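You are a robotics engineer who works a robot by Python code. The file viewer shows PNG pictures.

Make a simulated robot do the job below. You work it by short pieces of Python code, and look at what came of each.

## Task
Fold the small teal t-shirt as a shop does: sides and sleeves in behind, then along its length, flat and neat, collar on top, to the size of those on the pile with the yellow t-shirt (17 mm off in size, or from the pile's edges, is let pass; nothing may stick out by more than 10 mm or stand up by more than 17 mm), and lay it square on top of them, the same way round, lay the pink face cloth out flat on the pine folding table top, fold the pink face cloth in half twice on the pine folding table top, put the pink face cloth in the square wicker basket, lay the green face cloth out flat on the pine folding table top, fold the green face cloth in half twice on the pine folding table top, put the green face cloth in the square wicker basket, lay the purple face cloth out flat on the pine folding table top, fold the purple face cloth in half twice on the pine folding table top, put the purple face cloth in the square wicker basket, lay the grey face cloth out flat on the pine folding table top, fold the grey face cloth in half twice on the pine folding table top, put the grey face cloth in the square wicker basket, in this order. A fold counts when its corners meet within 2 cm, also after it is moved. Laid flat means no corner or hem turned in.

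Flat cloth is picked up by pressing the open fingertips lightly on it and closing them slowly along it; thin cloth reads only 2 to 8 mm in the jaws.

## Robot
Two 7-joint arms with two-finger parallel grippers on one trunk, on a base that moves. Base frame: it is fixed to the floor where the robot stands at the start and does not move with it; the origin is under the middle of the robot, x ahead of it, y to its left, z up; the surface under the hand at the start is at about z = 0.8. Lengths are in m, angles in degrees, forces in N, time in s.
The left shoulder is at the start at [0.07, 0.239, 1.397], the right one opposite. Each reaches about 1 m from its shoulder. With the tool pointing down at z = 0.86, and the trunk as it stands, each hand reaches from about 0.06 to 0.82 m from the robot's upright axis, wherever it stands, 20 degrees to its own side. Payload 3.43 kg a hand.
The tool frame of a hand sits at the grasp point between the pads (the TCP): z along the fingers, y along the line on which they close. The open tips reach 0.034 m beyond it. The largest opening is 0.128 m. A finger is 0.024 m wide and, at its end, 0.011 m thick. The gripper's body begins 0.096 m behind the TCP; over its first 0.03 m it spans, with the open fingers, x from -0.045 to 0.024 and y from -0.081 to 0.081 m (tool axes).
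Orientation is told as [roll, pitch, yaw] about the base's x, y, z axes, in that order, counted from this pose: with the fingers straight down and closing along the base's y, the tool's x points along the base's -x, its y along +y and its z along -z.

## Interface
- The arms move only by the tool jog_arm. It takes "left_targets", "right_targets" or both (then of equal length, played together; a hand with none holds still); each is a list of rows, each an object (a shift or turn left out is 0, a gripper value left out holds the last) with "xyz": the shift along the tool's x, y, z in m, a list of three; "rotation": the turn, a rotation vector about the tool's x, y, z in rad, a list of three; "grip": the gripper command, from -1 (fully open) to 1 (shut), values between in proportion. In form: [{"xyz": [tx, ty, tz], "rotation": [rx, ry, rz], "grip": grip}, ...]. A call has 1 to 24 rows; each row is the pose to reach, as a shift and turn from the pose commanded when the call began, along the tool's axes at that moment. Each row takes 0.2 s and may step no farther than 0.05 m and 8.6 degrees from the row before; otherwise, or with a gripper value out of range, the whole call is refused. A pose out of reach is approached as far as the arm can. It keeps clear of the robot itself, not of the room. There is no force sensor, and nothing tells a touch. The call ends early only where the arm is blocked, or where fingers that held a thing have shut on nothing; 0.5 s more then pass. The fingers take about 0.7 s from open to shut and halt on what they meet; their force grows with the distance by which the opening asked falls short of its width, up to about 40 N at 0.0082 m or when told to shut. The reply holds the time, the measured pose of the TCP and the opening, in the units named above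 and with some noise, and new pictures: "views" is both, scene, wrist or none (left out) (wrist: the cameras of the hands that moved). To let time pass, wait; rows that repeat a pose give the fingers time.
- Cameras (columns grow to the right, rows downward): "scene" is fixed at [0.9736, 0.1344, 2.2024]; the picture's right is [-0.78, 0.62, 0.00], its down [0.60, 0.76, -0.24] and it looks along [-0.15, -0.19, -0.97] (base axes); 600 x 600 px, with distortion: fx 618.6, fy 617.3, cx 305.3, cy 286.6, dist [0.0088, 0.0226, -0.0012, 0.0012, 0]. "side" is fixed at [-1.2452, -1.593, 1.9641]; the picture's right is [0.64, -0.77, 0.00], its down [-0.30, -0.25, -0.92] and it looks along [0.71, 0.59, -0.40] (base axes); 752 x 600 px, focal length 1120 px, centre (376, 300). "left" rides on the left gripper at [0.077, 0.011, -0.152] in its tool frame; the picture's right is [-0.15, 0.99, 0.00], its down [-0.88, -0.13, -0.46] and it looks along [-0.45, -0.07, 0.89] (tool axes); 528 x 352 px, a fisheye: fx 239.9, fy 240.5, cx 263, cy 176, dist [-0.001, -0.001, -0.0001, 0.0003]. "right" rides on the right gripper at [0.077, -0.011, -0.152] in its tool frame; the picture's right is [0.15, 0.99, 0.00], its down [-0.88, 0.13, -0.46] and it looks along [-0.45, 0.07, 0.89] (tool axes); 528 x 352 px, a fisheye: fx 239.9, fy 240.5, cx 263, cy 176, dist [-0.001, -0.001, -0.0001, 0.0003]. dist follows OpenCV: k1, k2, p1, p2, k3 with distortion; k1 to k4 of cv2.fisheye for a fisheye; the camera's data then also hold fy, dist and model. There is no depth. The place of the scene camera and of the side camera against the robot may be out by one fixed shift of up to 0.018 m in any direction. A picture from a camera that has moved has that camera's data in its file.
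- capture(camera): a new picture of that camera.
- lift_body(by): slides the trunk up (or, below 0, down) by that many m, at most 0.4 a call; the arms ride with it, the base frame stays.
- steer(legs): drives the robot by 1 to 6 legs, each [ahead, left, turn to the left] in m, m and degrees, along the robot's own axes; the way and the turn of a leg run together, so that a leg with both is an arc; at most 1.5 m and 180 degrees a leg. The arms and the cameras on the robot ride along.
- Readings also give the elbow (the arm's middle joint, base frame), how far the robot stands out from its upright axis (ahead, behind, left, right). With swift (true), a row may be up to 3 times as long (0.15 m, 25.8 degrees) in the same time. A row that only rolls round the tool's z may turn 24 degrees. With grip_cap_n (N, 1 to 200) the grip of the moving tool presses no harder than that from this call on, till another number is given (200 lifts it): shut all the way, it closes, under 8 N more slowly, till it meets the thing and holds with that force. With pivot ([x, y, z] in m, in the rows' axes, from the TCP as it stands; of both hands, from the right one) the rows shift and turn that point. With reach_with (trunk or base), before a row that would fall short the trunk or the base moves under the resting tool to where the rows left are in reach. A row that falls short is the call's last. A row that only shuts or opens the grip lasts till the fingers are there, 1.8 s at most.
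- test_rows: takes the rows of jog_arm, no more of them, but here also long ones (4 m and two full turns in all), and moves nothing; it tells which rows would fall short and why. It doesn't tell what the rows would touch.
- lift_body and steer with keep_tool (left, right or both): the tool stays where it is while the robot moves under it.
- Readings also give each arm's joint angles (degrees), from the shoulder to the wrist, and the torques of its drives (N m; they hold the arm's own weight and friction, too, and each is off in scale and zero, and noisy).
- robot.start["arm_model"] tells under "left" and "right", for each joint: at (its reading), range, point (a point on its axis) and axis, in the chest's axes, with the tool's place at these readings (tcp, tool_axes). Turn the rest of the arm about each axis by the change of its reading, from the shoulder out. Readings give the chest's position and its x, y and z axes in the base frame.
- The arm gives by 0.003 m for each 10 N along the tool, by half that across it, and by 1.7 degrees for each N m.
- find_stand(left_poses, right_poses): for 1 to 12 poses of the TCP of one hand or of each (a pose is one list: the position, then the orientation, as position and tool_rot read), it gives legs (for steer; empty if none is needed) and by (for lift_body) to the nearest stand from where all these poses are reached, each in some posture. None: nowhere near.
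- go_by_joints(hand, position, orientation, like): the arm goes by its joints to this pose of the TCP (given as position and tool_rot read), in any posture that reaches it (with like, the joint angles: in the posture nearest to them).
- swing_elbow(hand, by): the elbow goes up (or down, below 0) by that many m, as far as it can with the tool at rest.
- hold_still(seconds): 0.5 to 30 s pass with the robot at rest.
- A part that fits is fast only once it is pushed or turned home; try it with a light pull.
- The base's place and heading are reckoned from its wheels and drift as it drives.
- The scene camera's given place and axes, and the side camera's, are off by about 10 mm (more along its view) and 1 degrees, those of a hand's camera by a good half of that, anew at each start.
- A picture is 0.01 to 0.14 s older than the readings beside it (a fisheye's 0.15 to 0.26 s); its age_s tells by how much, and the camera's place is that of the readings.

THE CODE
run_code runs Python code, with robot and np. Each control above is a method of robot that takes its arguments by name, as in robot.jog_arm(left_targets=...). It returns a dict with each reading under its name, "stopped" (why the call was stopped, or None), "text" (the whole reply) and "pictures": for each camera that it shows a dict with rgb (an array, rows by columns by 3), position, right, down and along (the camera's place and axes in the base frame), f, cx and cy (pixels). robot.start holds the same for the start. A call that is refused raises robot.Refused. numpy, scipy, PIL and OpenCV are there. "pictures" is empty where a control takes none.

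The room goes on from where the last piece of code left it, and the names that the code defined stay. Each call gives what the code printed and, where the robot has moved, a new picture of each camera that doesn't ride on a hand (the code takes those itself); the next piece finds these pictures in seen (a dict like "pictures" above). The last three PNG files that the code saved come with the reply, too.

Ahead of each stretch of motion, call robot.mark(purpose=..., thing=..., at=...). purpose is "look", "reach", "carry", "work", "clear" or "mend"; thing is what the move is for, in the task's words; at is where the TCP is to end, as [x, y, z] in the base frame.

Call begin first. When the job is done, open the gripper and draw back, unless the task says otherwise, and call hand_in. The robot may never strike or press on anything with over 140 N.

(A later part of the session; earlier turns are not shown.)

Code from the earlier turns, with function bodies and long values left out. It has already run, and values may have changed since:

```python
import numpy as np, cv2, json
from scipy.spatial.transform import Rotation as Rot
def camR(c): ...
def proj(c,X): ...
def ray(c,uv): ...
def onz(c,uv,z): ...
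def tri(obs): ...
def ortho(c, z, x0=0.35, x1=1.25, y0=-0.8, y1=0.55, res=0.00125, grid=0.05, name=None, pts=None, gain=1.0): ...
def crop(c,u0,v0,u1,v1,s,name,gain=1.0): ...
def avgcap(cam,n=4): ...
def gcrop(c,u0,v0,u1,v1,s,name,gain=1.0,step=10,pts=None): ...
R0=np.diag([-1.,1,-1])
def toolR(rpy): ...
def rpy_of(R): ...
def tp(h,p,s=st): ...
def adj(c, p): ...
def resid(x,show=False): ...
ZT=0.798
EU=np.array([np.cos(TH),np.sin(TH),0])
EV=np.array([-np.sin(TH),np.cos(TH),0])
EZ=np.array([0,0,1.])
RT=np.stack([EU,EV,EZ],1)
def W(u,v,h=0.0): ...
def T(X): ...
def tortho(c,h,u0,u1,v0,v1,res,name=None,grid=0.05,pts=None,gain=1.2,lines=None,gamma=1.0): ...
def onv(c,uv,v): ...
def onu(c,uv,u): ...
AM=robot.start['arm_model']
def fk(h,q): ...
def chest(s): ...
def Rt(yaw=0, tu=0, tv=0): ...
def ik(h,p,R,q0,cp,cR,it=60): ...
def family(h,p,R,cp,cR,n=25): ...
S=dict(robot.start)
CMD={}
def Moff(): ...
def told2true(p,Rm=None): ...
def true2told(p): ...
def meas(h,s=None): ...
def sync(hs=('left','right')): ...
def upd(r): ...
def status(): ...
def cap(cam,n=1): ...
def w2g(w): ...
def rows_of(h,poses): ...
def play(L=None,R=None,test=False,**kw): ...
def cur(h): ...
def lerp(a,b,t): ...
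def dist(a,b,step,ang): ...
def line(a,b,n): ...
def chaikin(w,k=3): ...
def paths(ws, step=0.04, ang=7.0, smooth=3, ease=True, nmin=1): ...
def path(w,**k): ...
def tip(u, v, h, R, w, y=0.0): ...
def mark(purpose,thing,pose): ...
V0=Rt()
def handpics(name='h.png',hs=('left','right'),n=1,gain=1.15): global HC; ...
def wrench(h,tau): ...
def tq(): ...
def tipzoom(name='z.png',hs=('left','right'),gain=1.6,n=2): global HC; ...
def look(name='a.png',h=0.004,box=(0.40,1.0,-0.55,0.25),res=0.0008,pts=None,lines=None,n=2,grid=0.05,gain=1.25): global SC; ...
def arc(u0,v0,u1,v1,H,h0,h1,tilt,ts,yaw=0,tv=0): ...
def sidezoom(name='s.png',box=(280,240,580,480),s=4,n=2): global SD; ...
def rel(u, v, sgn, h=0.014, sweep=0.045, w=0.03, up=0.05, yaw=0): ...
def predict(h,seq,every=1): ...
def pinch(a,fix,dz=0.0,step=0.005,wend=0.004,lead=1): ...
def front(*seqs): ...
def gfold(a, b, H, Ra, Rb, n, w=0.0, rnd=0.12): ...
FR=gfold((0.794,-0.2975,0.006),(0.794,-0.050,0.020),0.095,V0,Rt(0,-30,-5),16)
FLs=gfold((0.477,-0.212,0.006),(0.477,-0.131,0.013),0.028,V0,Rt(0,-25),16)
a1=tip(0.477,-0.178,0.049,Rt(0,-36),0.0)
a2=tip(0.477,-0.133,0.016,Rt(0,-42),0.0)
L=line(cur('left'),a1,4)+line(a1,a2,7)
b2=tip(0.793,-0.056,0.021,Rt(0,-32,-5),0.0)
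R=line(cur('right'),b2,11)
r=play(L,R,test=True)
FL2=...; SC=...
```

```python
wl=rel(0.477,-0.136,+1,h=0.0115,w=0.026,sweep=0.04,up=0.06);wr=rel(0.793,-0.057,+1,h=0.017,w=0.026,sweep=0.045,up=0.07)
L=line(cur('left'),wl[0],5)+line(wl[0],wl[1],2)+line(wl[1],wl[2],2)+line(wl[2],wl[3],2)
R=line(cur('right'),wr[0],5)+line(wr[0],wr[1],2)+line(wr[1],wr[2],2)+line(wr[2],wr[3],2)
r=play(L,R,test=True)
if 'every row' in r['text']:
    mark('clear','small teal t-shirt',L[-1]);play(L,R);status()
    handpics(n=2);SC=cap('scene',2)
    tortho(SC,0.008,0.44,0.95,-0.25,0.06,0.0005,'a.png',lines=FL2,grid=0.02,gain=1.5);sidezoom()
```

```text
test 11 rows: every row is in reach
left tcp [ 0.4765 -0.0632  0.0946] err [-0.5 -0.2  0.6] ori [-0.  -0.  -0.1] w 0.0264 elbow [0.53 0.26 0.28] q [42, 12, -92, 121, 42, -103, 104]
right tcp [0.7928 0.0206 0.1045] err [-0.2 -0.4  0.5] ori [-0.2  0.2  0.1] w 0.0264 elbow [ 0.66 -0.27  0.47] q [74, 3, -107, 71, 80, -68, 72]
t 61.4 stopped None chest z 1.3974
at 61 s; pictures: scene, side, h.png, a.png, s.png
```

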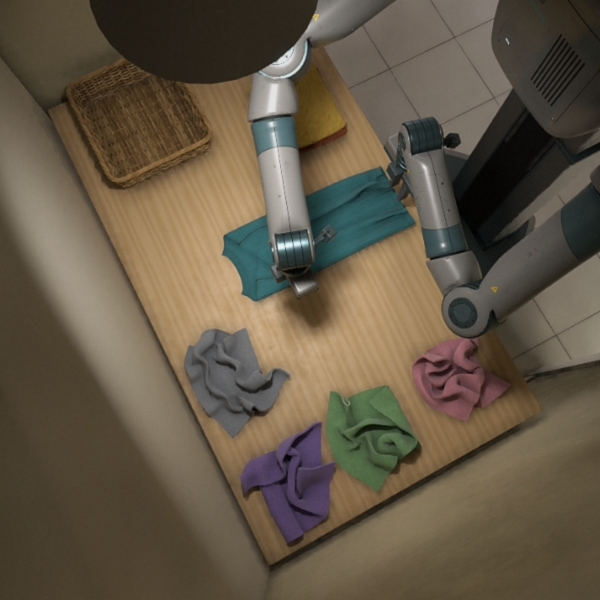

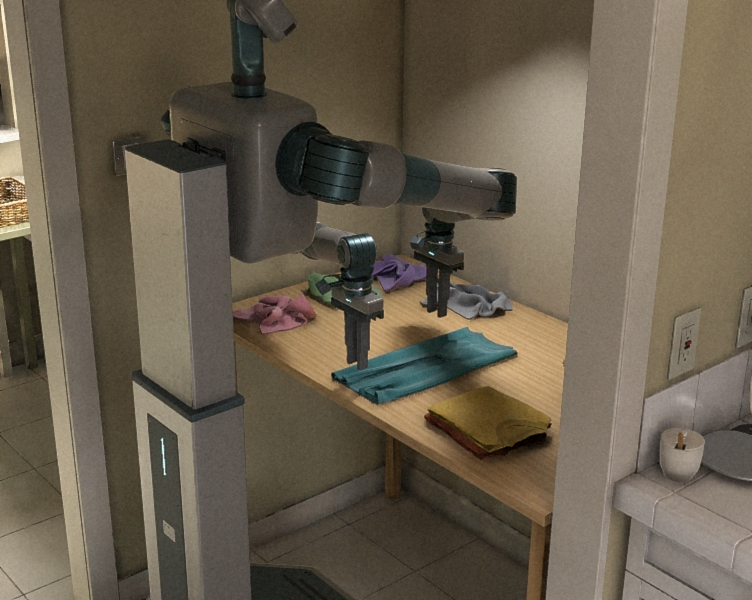

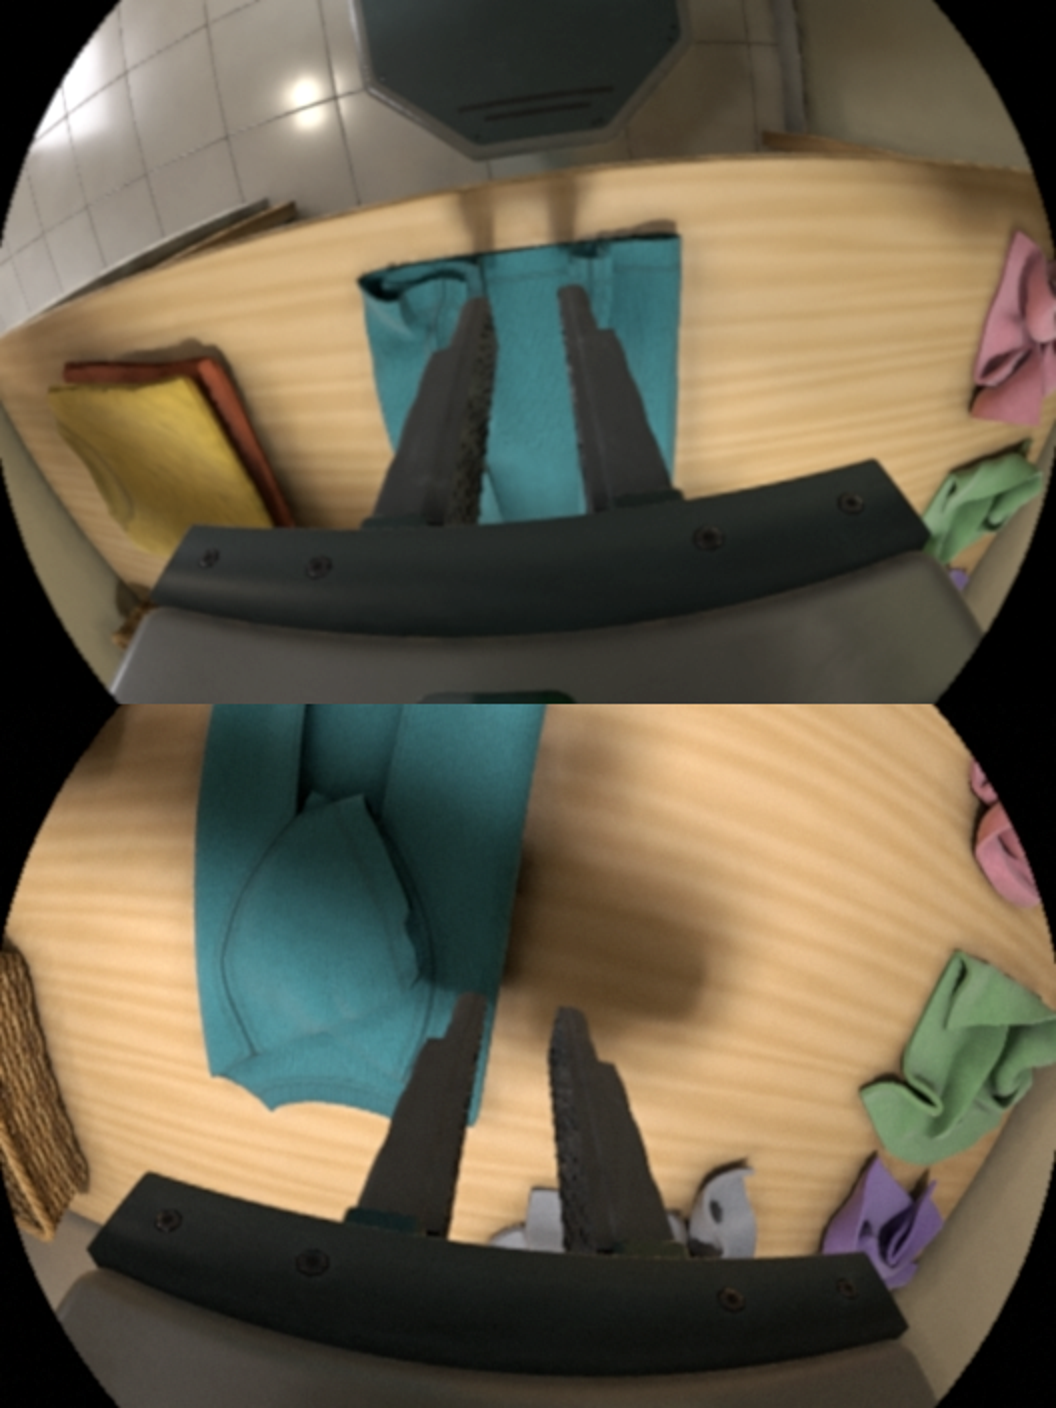

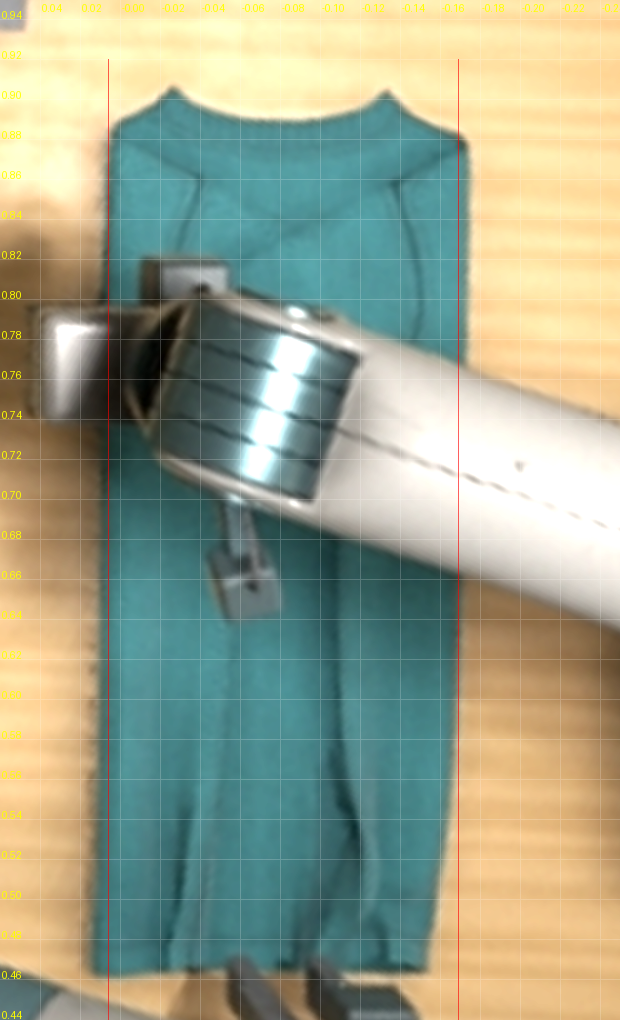

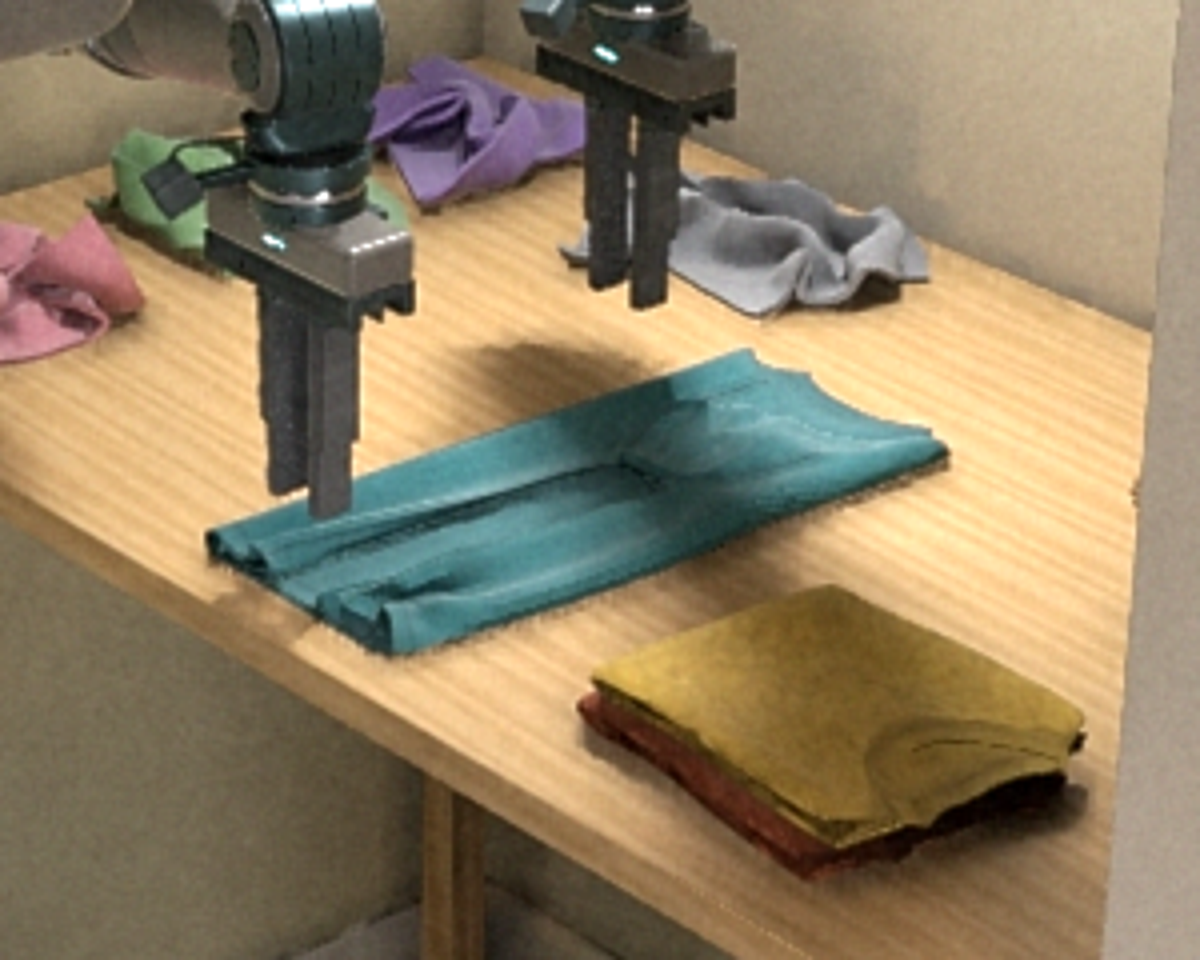

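```python
def Rp(yawpair,tilt,h,splay=0,flip=False):
    # pair of hands closing along the bundle's length; tilt>0: tips toward the pair's 'ahead'; cameras outward
    s=1 if h=='left' else -1
    y0=-90*s+(180 if flip else 0)
    M=Rot.from_euler('z',yawpair,degrees=True)*Rot.from_euler('y',-tilt,degrees=True)*Rot.from_euler('x',-s*splay,degrees=True)*Rot.from_euler('z',y0,degrees=True)
    return RT@M.as_matrix()@R0
def pair(u,v,hh,yawp,tilt,sp=0.135,w=0.0,splay=0,flipR=False,flipL=False):
    d=np.array([-np.sin(np.radians(yawp)),np.cos(np.radians(yawp))])*sp/2
    return tip(u+d[0],v+d[1],hh,Rp(yawp,tilt,'left',splay,flipL),w),tip(u-d[0],v-d[1],hh,Rp(yawp,tilt,'right',splay,flipR),w)
def sim(h,seq,q,ur,vr,hd=0,dz=0,show=True):
    cp=W(ur+0.006,vr,1.3966-ZT+dz);cR=RT@Rot.from_euler('z',hd,degrees=True).as_matrix();E=[];Q=[];worst=0
    for p,R,w in seq:
        q,e,el=ik(h,p,R,q,cp,cR);E.append(T(el));Q.append(q);worst=max(worst,e)
    E=np.array(E);Q=np.array(Q)
    if show: print(' ',h,'elbow v',E[:,1].min().round(2),E[:,1].max().round(2),'end',E[-1].round(2),'q',q.round().astype(int).tolist(),'j2',Q[:,1].min().round(),'j6',Q[:,5].min().round(),Q[:,5].max().round(),'j7',Q[:,6].min().round(),Q[:,6].max().round(),'res',round(worst,4))
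    return q
for flipR in [False,True]:
    print('flipR',flipR)
    q={h:np.array(S[h+'_joint angles'],float) for h in('left','right')};last=[cur('left'),cur('right')]
    stages=[('hem',pair(0.472,-0.07,0.0,0,0,flipR=flipR),0.18),('drag',pair(0.29,-0.07,0.12,0,0,flipR=flipR),0.0),('over',pair(0.6,-0.07,0.03,0,-35,flipR=flipR),0.0),
     ('sand',pair(0.428,-0.075,0.0,0,55,flipR=flipR),0.0),('lift',pair(0.5,-0.075,0.26,0,20,flipR=flipR),0.0),('hang',pair(0.575,-0.47,0.26,90,-25,flipR=flipR),0.0),('land',pair(0.575,-0.30,0.05,90,-55,flipR=flipR),0.0)]
    pu=0.18
    for nm,ps,ur in stages:
        print(nm)
        if ur!=pu: last=[(p+EU*(ur-pu),R,w) for p,R,w in last];pu=ur
        for i,h in enumerate(('left','right')):
            q[h]=sim(h,line(last[i],ps[i],12),q[h],ur,-0.04)
        last=list(ps)
```

```text
flipR False
hem
  left elbow v 0.27 0.3 end [0.6  0.3  0.37] q [58, 17, -119, 120, 44, -77, 27] j2 14.0 j6 -100.0 -77.0 j7 27.0 97.0 res 0.0
  right elbow v -0.38 -0.28 end [ 0.64 -0.38  0.44] q [71, 16, -137, 125, 40, -64, 39] j2 5.0 j6 -67.0 -62.0 j7 39.0 68.0 res 0.0
drag
  left elbow v 0.29 0.3 end [0.45 0.29 0.43] q [67, 16, -112, 135, 55, -87, 34] j2 16.0 j6 -87.0 -78.0 j7 28.0 34.0 res 0.0002
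  right elbow v -0.38 -0.38 end [ 0.48 -0.38  0.53] q [83, 17, -131, 140, 50, -70, 43] j2 16.0 j6 -70.0 -64.0 j7 39.0 43.0 res 0.0002
over
  left elbow v 0.1 0.32 end [0.44 0.1  0.41] q [64, -10, -101, 12, 105, -95, -69] j2 -10.0 j6 -95.0 -73.0 j7 -69.0 27.0 res 0.0233
  right elbow v -0.4 -0.19 end [ 0.44 -0.19  0.4 ] q [64, -8, -121, 7, 124, -95, -76] j2 -8.0 j6 -95.0 -50.0 j7 -76.0 35.0 res 0.0125
sand
  left elbow v 0.16 0.29 end [0.39 0.23 0.31] q [51, 7, -136, 108, -8, -105, 43] j2 -1.0 j6 -105.0 -61.0 j7 -55.0 43.0 res 0.0001
  right elbow v -0.18 -0.08 end [ 0.13 -0.1   0.22] q [12, -23, -147, 2, -6, -77, 55] j2 -23.0 j6 -92.0 -50.0 j7 -78.0 55.0 res 0.271
lift
  left elbow v 0.24 0.32 end [0.48 0.32 0.55] q [83, 21, -99, 128, 60, -91, 18] j2 9.0 j6 -105.0 -91.0 j7 18.0 42.0 res 0.0
  right elbow v -0.12 -0.08 end [ 0.47 -0.12  0.55] q [79, -22, 1, 2, -13, -100, -65] j2 -23.0 j6 -100.0 -61.0 j7 -65.0 54.0 res 0.3673
hang
  left elbow v 0.0 0.29 end [0.44 0.   0.51] q [75, -23, -88, 60, 77, -65, 85] j2 -23.0 j6 -92.0 -65.0 j7 24.0 85.0 res 0.0337
  right elbow v -0.3 -0.15 end [ 0.49 -0.29  0.51] q [80, 6, -117, 2, 90, -95, -172] j2 -17.0 j6 -104.0 -95.0 j7 -172.0 -78.0 res 0.3009
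land
  left elbow v 0.0 0.22 end [0.4  0.22 0.32] q [49, 7, -93, 74, 87, -23, 49] j2 -23.0 j6 -61.0 -23.0 j7 49.0 84.0 res 0.0024
  right elbow v -0.28 -0.14 end [ 0.41 -0.14  0.38] q [55, -15, -53, 2, -9, -90, -143] j2 -15.0 j6 -94.0 -90.0 j7 -172.0 -143.0 res 0.144
flipR True
hem
  left elbow v 0.27 0.3 end [0.6  0.3  0.37] q [58, 17, -119, 120, 44, -77, 27] j2 14.0 j6 -100.0 -77.0 j7 27.0 97.0 res 0.0
  right elbow v -0.47 -0.28 end [ 0.41 -0.47  0.25] q [23, 30, -77, 125, 30, -99, 172] j2 5.0 j6 -99.0 -68.0 j7 83.0 172.0 res 0.0001
drag
  left elbow v 0.29 0.3 end [0.45 0.29 0.43] q [67, 16, -112, 135, 55, -87, 34] j2 16.0 j6 -87.0 -78.0 j7 28.0 34.0 res 0.0002
  right elbow v -0.47 -0.45 end [ 0.24 -0.46  0.25] q [23, 29, -65, 139, 38, -115, 172] j2 27.0 j6 -115.0 -100.0 j7 172.0 172.0 res 0.0193
over
  left elbow v 0.1 0.32 end [0.44 0.1  0.41] q [64, -10, -101, 12, 105, -95, -69] j2 -10.0 j6 -95.0 -73.0 j7 -69.0 27.0 res 0.0233
  right elbow v -0.45 -0.19 end [ 0.45 -0.19  0.41] q [61, -8, -61, 7, 63, -99, 104] j2 -8.0 j6 -115.0 -99.0 j7 104.0 172.0 res 0.0124
sand
  left elbow v 0.16 0.29 end [0.39 0.23 0.31] q [51, 7, -136, 108, -8, -105, 43] j2 -1.0 j6 -105.0 -61.0 j7 -55.0 43.0 res 0.0001
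  right elbow v -0.17 -0.08 end [ 0.29 -0.09  0.28] q [31, -23, -42, 2, -52, -49, 172] j2 -23.0 j6 -93.0 -48.0 j7 102.0 172.0 res 0.3192
lift
  left elbow v 0.24 0.32 end [0.48 0.32 0.55] q [83, 21, -99, 128, 60, -91, 18] j2 9.0 j6 -105.0 -91.0 j7 18.0 42.0 res 0.0
  right elbow v -0.12 -0.08 end [ 0.47 -0.12  0.55] q [79, -22, 3, 2, -16, -100, 115] j2 -23.0 j6 -100.0 -50.0 j7 115.0 172.0 res 0.3554
hang
  left elbow v 0.0 0.29 end [0.44 0.   0.51] q [75, -23, -88, 60, 77, -65, 85] j2 -23.0 j6 -92.0 -65.0 j7 24.0 85.0 res 0.0337
  right elbow v -0.32 -0.15 end [ 0.5  -0.32  0.55] q [80, 8, -30, 2, 6, -97, -3] j2 -17.0 j6 -104.0 -97.0 j7 -3.0 102.0 res 0.3008
land
  left elbow v 0.0 0.22 end [0.4  0.22 0.32] q [49, 7, -93, 74, 87, -23, 49] j2 -23.0 j6 -61.0 -23.0 j7 49.0 84.0 res 0.0024
  right elbow v -0.3 -0.14 end [ 0.41 -0.14  0.38] q [55, -15, -59, 2, -3, -90, 37] j2 -15.0 j6 -96.0 -90.0 j7 1.0 37.0 res 0.1415
at 61 s; pictures: none, as the robot has not moved
```

```python
for h in AM: AM[h]['range'][3][0]=20.0
for flipR,ur2,vr2 in [(False,0.08,-0.14),(False,0.12,-0.10),(False,0.02,-0.04)]:
    print('----',flipR,ur2,vr2)
    q={h:np.array(S[h+'_joint angles'],float) for h in('left','right')};last=[cur('left'),cur('right')]
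    stages=[('hem',pair(0.472,-0.07,0.0,0,0,flipR=flipR),0.18,-0.04),('drag',pair(0.27,-0.07,0.10,0,0,flipR=flipR),0.02,-0.04),('over',pair(0.585,-0.07,0.03,0,-25,flipR=flipR),0.02,-0.04),
     ('sand',pair(0.428,-0.075,0.0,0,50,flipR=flipR),0.02,-0.04),('lift',pair(0.5,-0.075,0.26,0,10,flipR=flipR),0.02,-0.04),('hang',pair(0.575,-0.47,0.26,90,-35,flipR=flipR),ur2,vr2),('land',pair(0.575,-0.30,0.05,90,-50,flipR=flipR),ur2,vr2)]
    pu,pv=0.18,-0.04
    for nm,ps,ur,vr in stages:
        print(nm)
        last=[(p+EU*(ur-pu)+EV*(vr-pv),R,w) for p,R,w in last];pu,pv=ur,vr
        for i,h in enumerate(('left','right')):
            q[h]=sim(h,line(last[i],ps[i],12),q[h],ur,vr)
        last=list(ps)
```

```text
---- False 0.08 -0.14
hem
  left elbow v 0.27 0.3 end [0.6  0.3  0.37] q [58, 17, -119, 120, 44, -77, 27] j2 14.0 j6 -100.0 -77.0 j7 27.0 97.0 res 0.0
  right elbow v -0.38 -0.28 end [ 0.64 -0.38  0.44] q [71, 16, -137, 125, 40, -64, 39] j2 5.0 j6 -67.0 -62.0 j7 39.0 68.0 res 0.0
drag
  left elbow v 0.28 0.29 end [0.46 0.28 0.39] q [62, 14, -115, 136, 49, -90, 38] j2 14.0 j6 -90.0 -78.0 j7 28.0 38.0 res 0.0002
  right elbow v -0.38 -0.37 end [ 0.49 -0.37  0.48] q [76, 15, -133, 142, 44, -75, 48] j2 15.0 j6 -75.0 -65.0 j7 40.0 48.0 res 0.0002
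over
  left elbow v 0.21 0.32 end [0.48 0.21 0.42] q [67, 6, -103, 51, 99, -82, -45] j2 6.0 j6 -85.0 -72.0 j7 -45.0 32.0 res 0.0
  right elbow v -0.39 -0.32 end [ 0.5  -0.32  0.48] q [75, 9, -123, 57, 117, -70, -50] j2 9.0 j6 -70.0 -49.0 j7 -50.0 42.0 res 0.0001
sand
  left elbow v 0.24 0.29 end [0.41 0.24 0.31] q [51, 8, -134, 111, -5, -105, 43] j2 8.0 j6 -105.0 -63.0 j7 -35.0 43.0 res 0.0002
  right elbow v -0.37 -0.33 end [ 0.44 -0.33  0.35] q [58, 9, -147, 116, -4, -104, 55] j2 9.0 j6 -104.0 -40.0 j7 -41.0 55.0 res 0.0001
lift
  left elbow v 0.25 0.33 end [0.5  0.33 0.55] q [84, 22, -96, 124, 71, -89, 14] j2 9.0 j6 -104.0 -89.0 j7 14.0 41.0 res 0.0
  right elbow v -0.44 -0.34 end [ 0.48 -0.44  0.69] q [105, 25, -123, 129, 74, -64, 16] j2 11.0 j6 -102.0 -64.0 j7 16.0 54.0 res 0.0
hang
  left elbow v 0.01 0.21 end [0.52 0.01 0.4 ] q [61, -7, -79, 97, 58, -72, 98] j2 -7.0 j6 -88.0 -72.0 j7 20.0 98.0 res 0.0
  right elbow v -0.55 -0.54 end [ 0.53 -0.54  0.71] q [109, 25, -139, 108, 87, -80, -104] j2 25.0 j6 -80.0 -63.0 j7 -104.0 3.0 res 0.0002
land
  left elbow v 0.03 0.23 end [0.42 0.23 0.29] q [41, 22, -87, 99, 58, -34, 70] j2 -5.0 j6 -69.0 -34.0 j7 70.0 97.0 res 0.0
  right elbow v -0.52 -0.3 end [ 0.55 -0.3   0.48] q [77, -8, -142, 65, 89, -89, -100] j2 -8.0 j6 -89.0 -81.0 j7 -101.0 -95.0 res 0.0
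---- False 0.12 -0.1
hem
  left elbow v 0.27 0.3 end [0.6  0.3  0.37] q [58, 17, -119, 120, 44, -77, 27] j2 14.0 j6 -100.0 -77.0 j7 27.0 97.0 res 0.0
  right elbow v -0.38 -0.28 end [ 0.64 -0.38  0.44] q [71, 16, -137, 125, 40, -64, 39] j2 5.0 j6 -67.0 -62.0 j7 39.0 68.0 res 0.0
drag
  left elbow v 0.28 0.29 end [0.46 0.28 0.39] q [62, 14, -115, 136, 49, -90, 38] j2 14.0 j6 -90.0 -78.0 j7 28.0 38.0 res 0.0002
  right elbow v -0.38 -0.37 end [ 0.49 -0.37  0.48] q [76, 15, -133, 142, 44, -75, 48] j2 15.0 j6 -75.0 -65.0 j7 40.0 48.0 res 0.0002
over
  left elbow v 0.21 0.32 end [0.48 0.21 0.42] q [67, 6, -103, 51, 99, -82, -45] j2 6.0 j6 -85.0 -72.0 j7 -45.0 32.0 res 0.0
  right elbow v -0.39 -0.32 end [ 0.5  -0.32  0.48] q [75, 9, -123, 57, 117, -70, -50] j2 9.0 j6 -70.0 -49.0 j7 -50.0 42.0 res 0.0001
sand
  left elbow v 0.24 0.29 end [0.41 0.24 0.31] q [51, 8, -134, 111, -5, -105, 43] j2 8.0 j6 -105.0 -63.0 j7 -35.0 43.0 res 0.0002
  right elbow v -0.37 -0.33 end [ 0.44 -0.33  0.35] q [58, 9, -147, 116, -4, -104, 55] j2 9.0 j6 -104.0 -40.0 j7 -41.0 55.0 res 0.0001
lift
  left elbow v 0.25 0.33 end [0.5  0.33 0.55] q [84, 22, -96, 124, 71, -89, 14] j2 9.0 j6 -104.0 -89.0 j7 14.0 41.0 res 0.0
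  right elbow v -0.44 -0.34 end [ 0.48 -0.44  0.69] q [105, 25, -123, 129, 74, -64, 16] j2 11.0 j6 -102.0 -64.0 j7 16.0 54.0 res 0.0
hang
  left elbow v 0.01 0.24 end [0.55 0.01 0.4 ] q [59, -13, -81, 95, 54, -73, 102] j2 -13.0 j6 -88.0 -73.0 j7 21.0 102.0 res 0.0
  right elbow v -0.54 -0.51 end [ 0.55 -0.54  0.72] q [112, 30, -143, 116, 83, -79, -100] j2 27.0 j6 -79.0 -63.0 j7 -100.0 4.0 res 0.0001
land
  left elbow v 0.03 0.24 end [0.46 0.24 0.28] q [40, 17, -90, 100, 46, -35, 82] j2 -10.0 j6 -71.0 -35.0 j7 82.0 101.0 res 0.0
  right elbow v -0.52 -0.29 end [ 0.6  -0.29  0.49] q [79, -4, -143, 78, 86, -87, -91] j2 -4.0 j6 -87.0 -79.0 j7 -98.0 -89.0 res 0.0
---- False 0.02 -0.04
hem
  left elbow v 0.27 0.3 end [0.6  0.3  0.37] q [58, 17, -119, 120, 44, -77, 27] j2 14.0 j6 -100.0 -77.0 j7 27.0 97.0 res 0.0
  right elbow v -0.38 -0.28 end [ 0.64 -0.38  0.44] q [71, 16, -137, 125, 40, -64, 39] j2 5.0 j6 -67.0 -62.0 j7 39.0 68.0 res 0.0
drag
  left elbow v 0.28 0.29 end [0.46 0.28 0.39] q [62, 14, -115, 136, 49, -90, 38] j2 14.0 j6 -90.0 -78.0 j7 28.0 38.0 res 0.0002
  right elbow v -0.38 -0.37 end [ 0.49 -0.37  0.48] q [76, 15, -133, 142, 44, -75, 48] j2 15.0 j6 -75.0 -65.0 j7 40.0 48.0 res 0.0002
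over
  left elbow v 0.21 0.32 end [0.48 0.21 0.42] q [67, 6, -103, 51, 99, -82, -45] j2 6.0 j6 -85.0 -72.0 j7 -45.0 32.0 res 0.0
  right elbow v -0.39 -0.32 end [ 0.5  -0.32  0.48] q [75, 9, -123, 57, 117, -70, -50] j2 9.0 j6 -70.0 -49.0 j7 -50.0 42.0 res 0.0001
sand
  left elbow v 0.24 0.29 end [0.41 0.24 0.31] q [51, 8, -134, 111, -5, -105, 43] j2 8.0 j6 -105.0 -63.0 j7 -35.0 43.0 res 0.0002
  right elbow v -0.37 -0.33 end [ 0.44 -0.33  0.35] q [58, 9, -147, 116, -4, -104, 55] j2 9.0 j6 -104.0 -40.0 j7 -41.0 55.0 res 0.0001
lift
  left elbow v 0.25 0.33 end [0.5  0.33 0.55] q [84, 22, -96, 124, 71, -89, 14] j2 9.0 j6 -104.0 -89.0 j7 14.0 41.0 res 0.0
  right elbow v -0.44 -0.34 end [ 0.48 -0.44  0.69] q [105, 25, -123, 129, 74, -64, 16] j2 11.0 j6 -102.0 -64.0 j7 16.0 54.0 res 0.0
hang
  left elbow v 0.01 0.3 end [0.44 0.01 0.44] q [65, -21, -78, 68, 64, -65, 84] j2 -21.0 j6 -88.0 -65.0 j7 20.0 84.0 res 0.0
  right elbow v -0.49 -0.45 end [ 0.45 -0.49  0.7 ] q [109, 32, -142, 96, 84, -77, -120] j2 27.0 j6 -78.0 -62.0 j7 -120.0 2.0 res 0.0001
land
  left elbow v 0.03 0.22 end [0.39 0.22 0.29] q [43, 7, -83, 79, 67, -36, 60] j2 -18.0 j6 -63.0 -36.0 j7 60.0 84.0 res 0.0
  right elbow v -0.47 -0.26 end [ 0.5  -0.26  0.48] q [77, 0, -143, 61, 84, -84, -109] j2 0.0 j6 -84.0 -77.0 j7 -117.0 -107.0 res 0.0
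at 61 s; pictures: none, as the robot has not moved
```

```python
def Rh(h,tilt=0,yawp=0,splay=0): return Rp(yawp,tilt,h,splay)
PL=lambda u,hh,w=0.034,tilt=0,v=-0.002: tip(u,v,hh,Rh('left',tilt),w)
PR=lambda u,hh,w=0.034,tilt=0,v=-0.140: tip(u,v,hh,Rh('right',tilt),w)
L,R=paths([[cur('left'),PL(0.497,0.06),PL(0.497,0.05),PL(0.497,0.03)],[cur('right'),tip(0.70,-0.15,0.07,Rt(70),0.034),PR(0.52,0.06),PR(0.497,0.03)]],ang=8)
r=play(L,R,test=True)
if 'every row' in r['text']:
    mark('reach','small teal t-shirt',L[-1]);play(L,R);status();handpics(n=2);sidezoom()
```

```text
test 17 rows: every row is in reach
left tcp [ 0.4963 -0.0025  0.0645] err [-0.7 -0.5  0.5] ori [-89.7  -0.1  -0. ] w 0.0325 elbow [0.6  0.31 0.38] q [60, 18, -114, 122, 48, -80, 24]
right tcp [ 0.4964 -0.1403  0.0649] err [-0.6 -0.3  0.9] ori [90.1  0.2  0. ] w 0.0325 elbow [ 0.63 -0.42  0.44] q [70, 23, -128, 128, 44, -69, 30]
t 65.7 stopped None chest z 1.3973
at 66 s; pictures: scene, side, h.png, s.png
```

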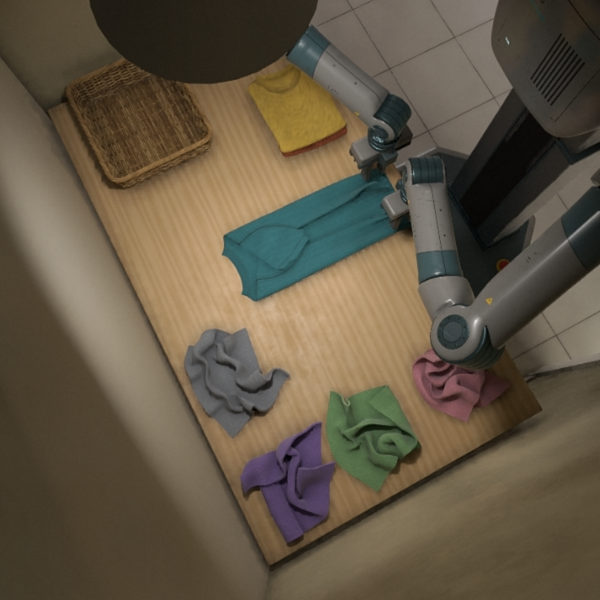

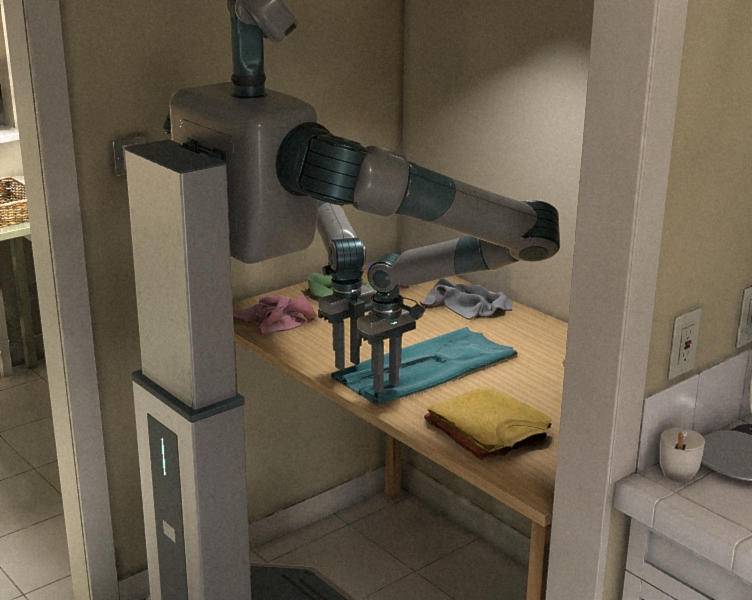

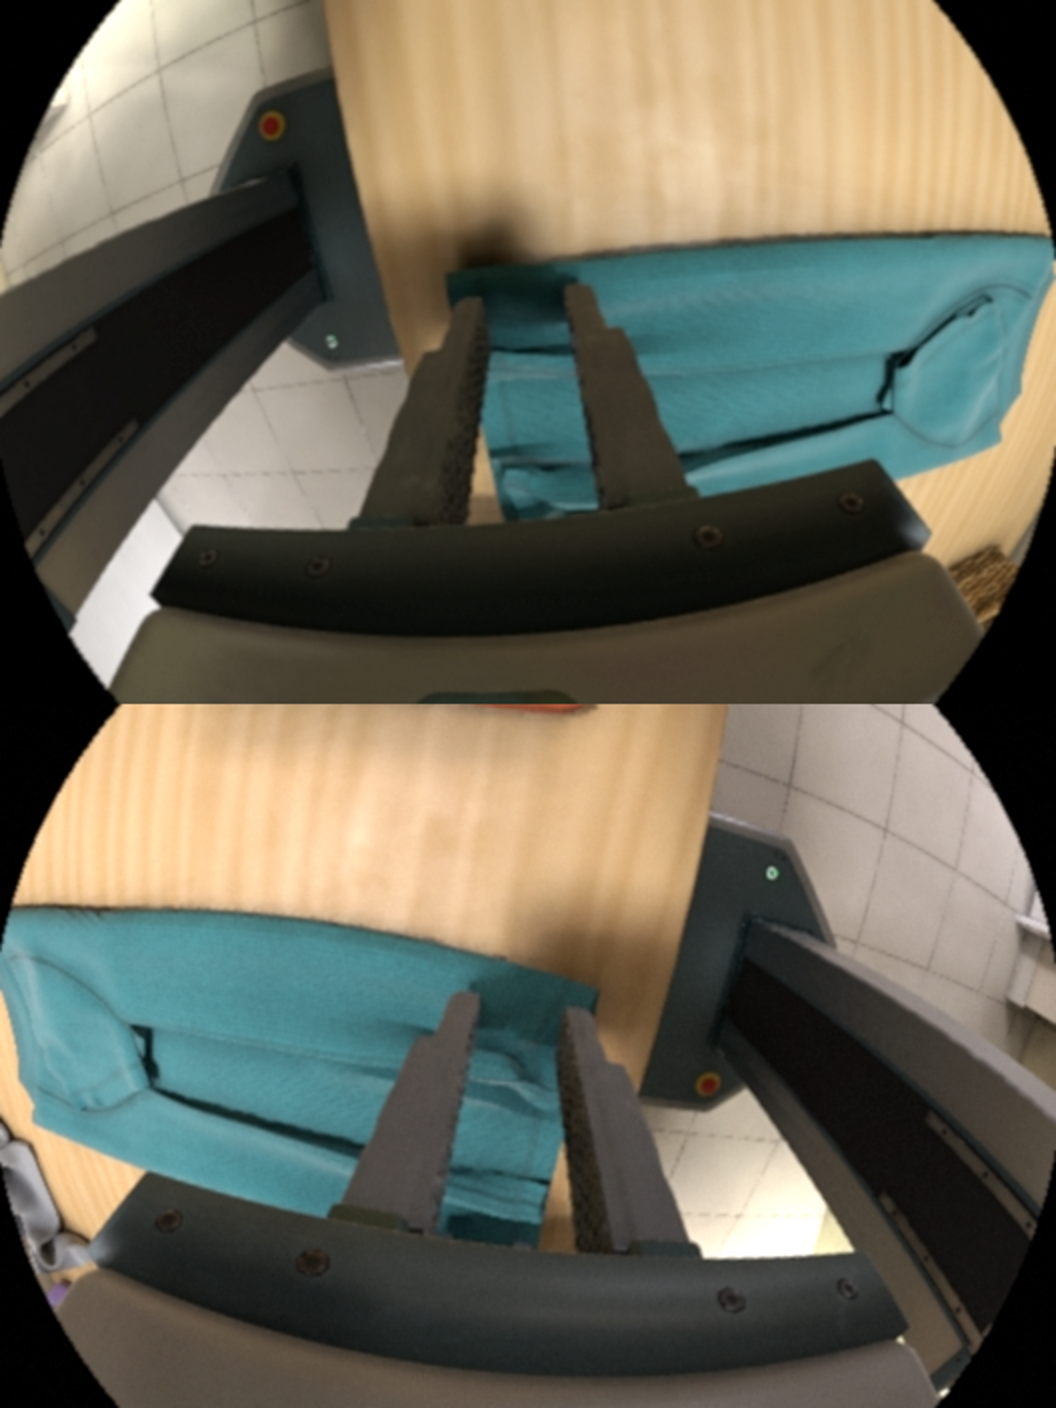

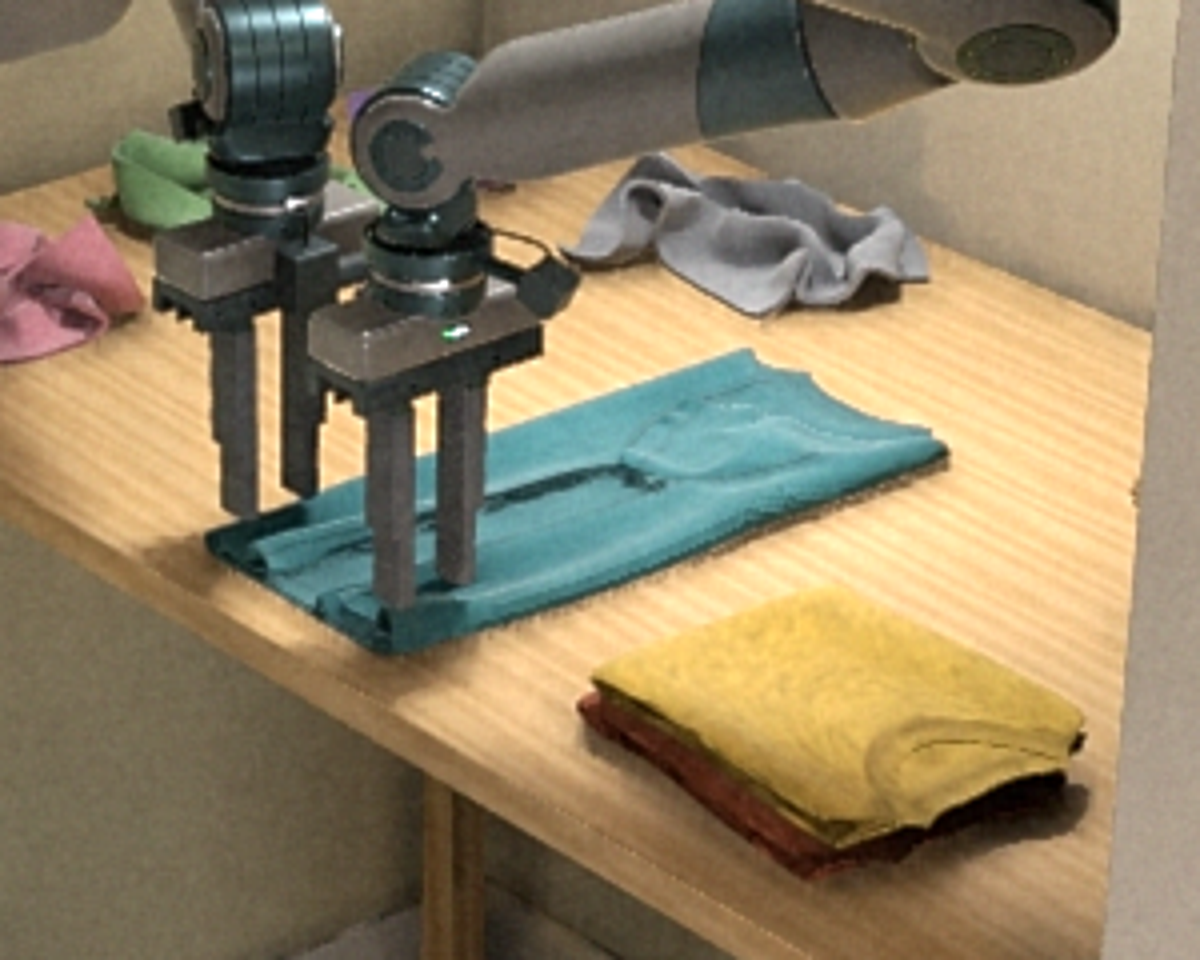

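```python
def zerr(h): return float(meas(h)[0][2]-CMD[h][0][2])
def tiph(h): 
    p,R=meas(h);return float(T(p+R[:,2]*0.034)[2])
def shift(a,du=0,dv=0,dh=0,w=None): return (a[0]+EU*du+EV*dv+EZ*dh,a[1],a[2] if w is None else w)
def settle(hs,want=0.0026,step=0.002,nmax=5):
    for i in range(nmax):
        todo={h:[shift(cur(h),dh=-step)] for h in hs if zerr(h)<want}
        print([(h,round(tiph(h)*1000,1),round(zerr(h)*1000,1)) for h in hs])
        if not todo: break
        play(todo.get('left'),todo.get('right'))
mark('work','small teal t-shirt',PL(0.497,0.006))
play(line(cur('left'),PL(0.497,0.007),4),line(cur('right'),PR(0.497,0.007,v=-0.143),4))
settle(('left','right'),want=0.0022,step=0.0015)
status();handpics();sidezoom()
```

```text
[('left', 8.4, 1.4), ('right', 8.0, 1.0)]
[('left', 7.6, 2.1), ('right', 6.9, 1.4)]
[('left', 6.9, 2.9), ('right', 6.4, 2.4)]
left tcp [ 0.496  -0.0028  0.0409] err [-1.  -0.8  2.9] ori [-89.8  -0.1  -0. ] w 0.0322 elbow [0.6  0.3  0.37] q [59, 17, -116, 119, 46, -78, 24]
right tcp [ 0.4966 -0.1424  0.0404] err [-0.4  0.6  2.4] ori [90.   0.3 -0.1] w 0.0325 elbow [ 0.61 -0.43  0.42] q [66, 25, -126, 124, 42, -70, 27]
t 68.4 stopped None chest z 1.3969
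at 68 s; pictures: scene, side, h.png, s.png
```

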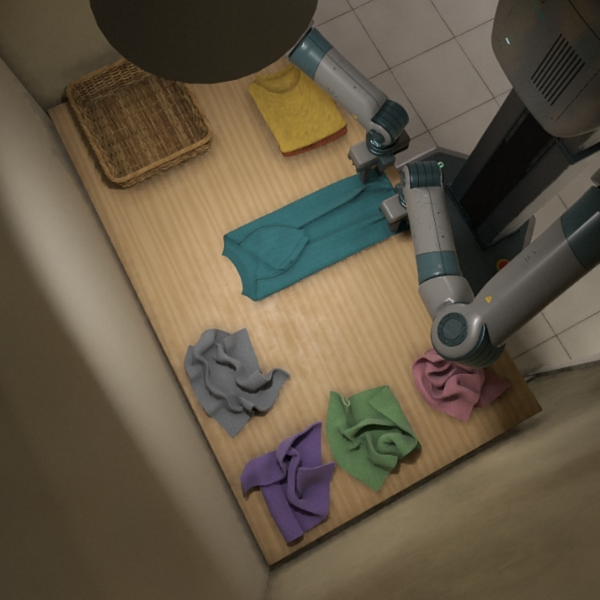

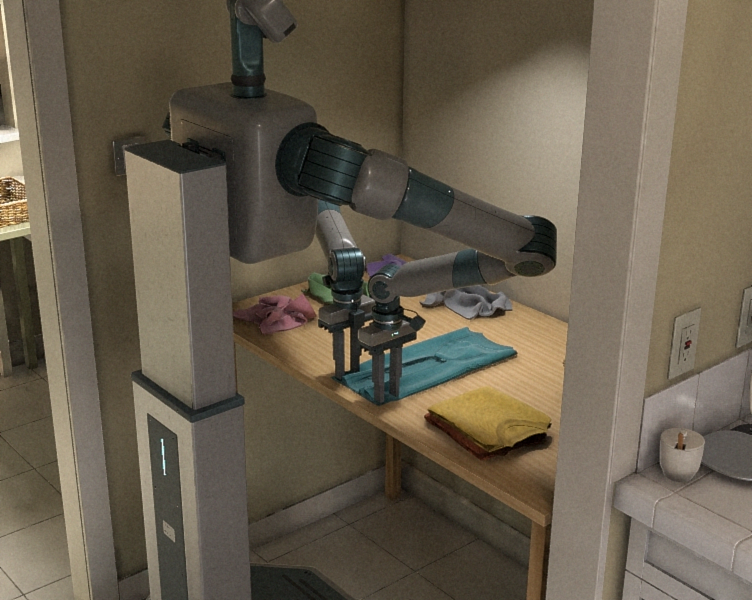

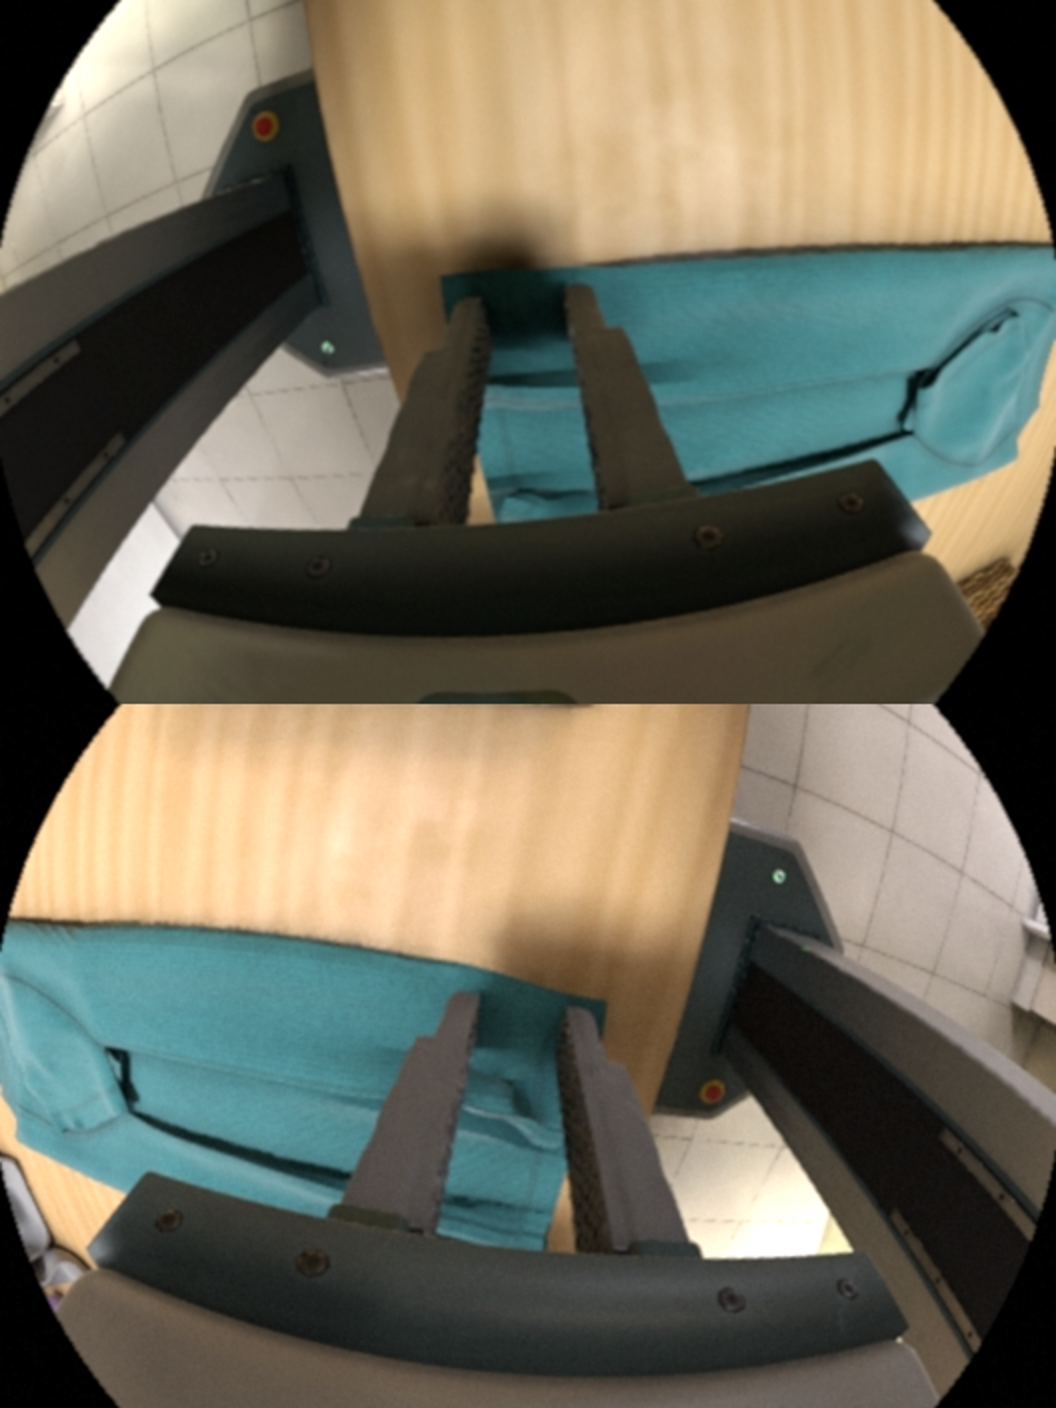

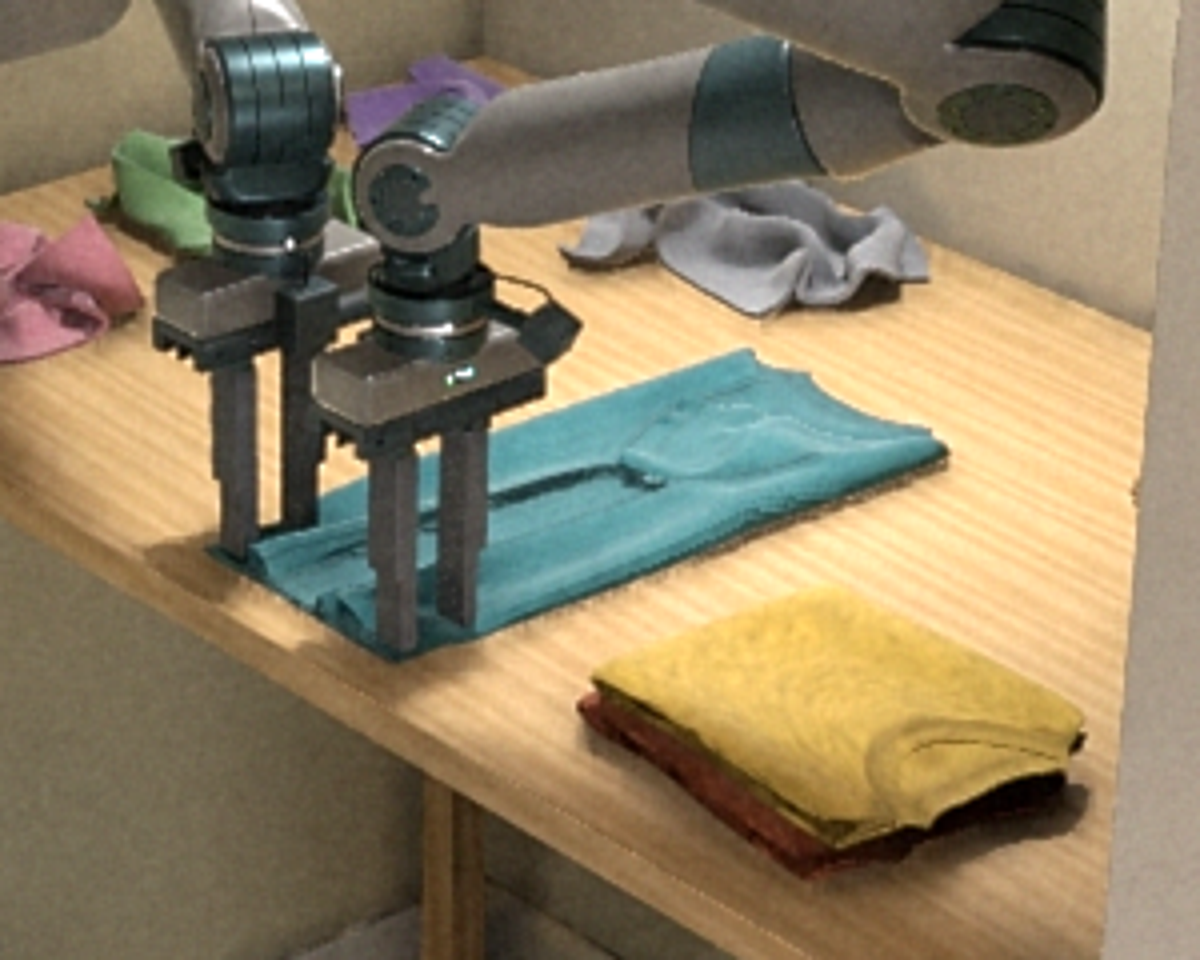

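```python
mark('work','small teal t-shirt',shift(cur('left'),-0.061))
play(line(cur('left'),shift(cur('left'),-0.025),4),line(cur('right'),shift(cur('right'),-0.025),4))
status();handpics();look(box=(0.36,0.95,-0.3,0.12),res=0.0006,grid=0.02);sidezoom()
```

```text
left tcp [ 0.473  -0.0032  0.0411] err [ 1.  -1.2  3.1] ori [-89.7  -0.3  -0.1] w 0.0319 elbow [0.59 0.3  0.36] q [57, 17, -117, 121, 43, -80, 26]
right tcp [ 0.4729 -0.1424  0.0404] err [0.9 0.6 2.4] ori [90.   0.3 -0.3] w 0.0325 elbow [ 0.6  -0.43  0.4 ] q [64, 24, -127, 127, 39, -72, 30]
t 69.6 stopped None chest z 1.3968
at 70 s; pictures: scene, side, h.png, a.png, s.png
```

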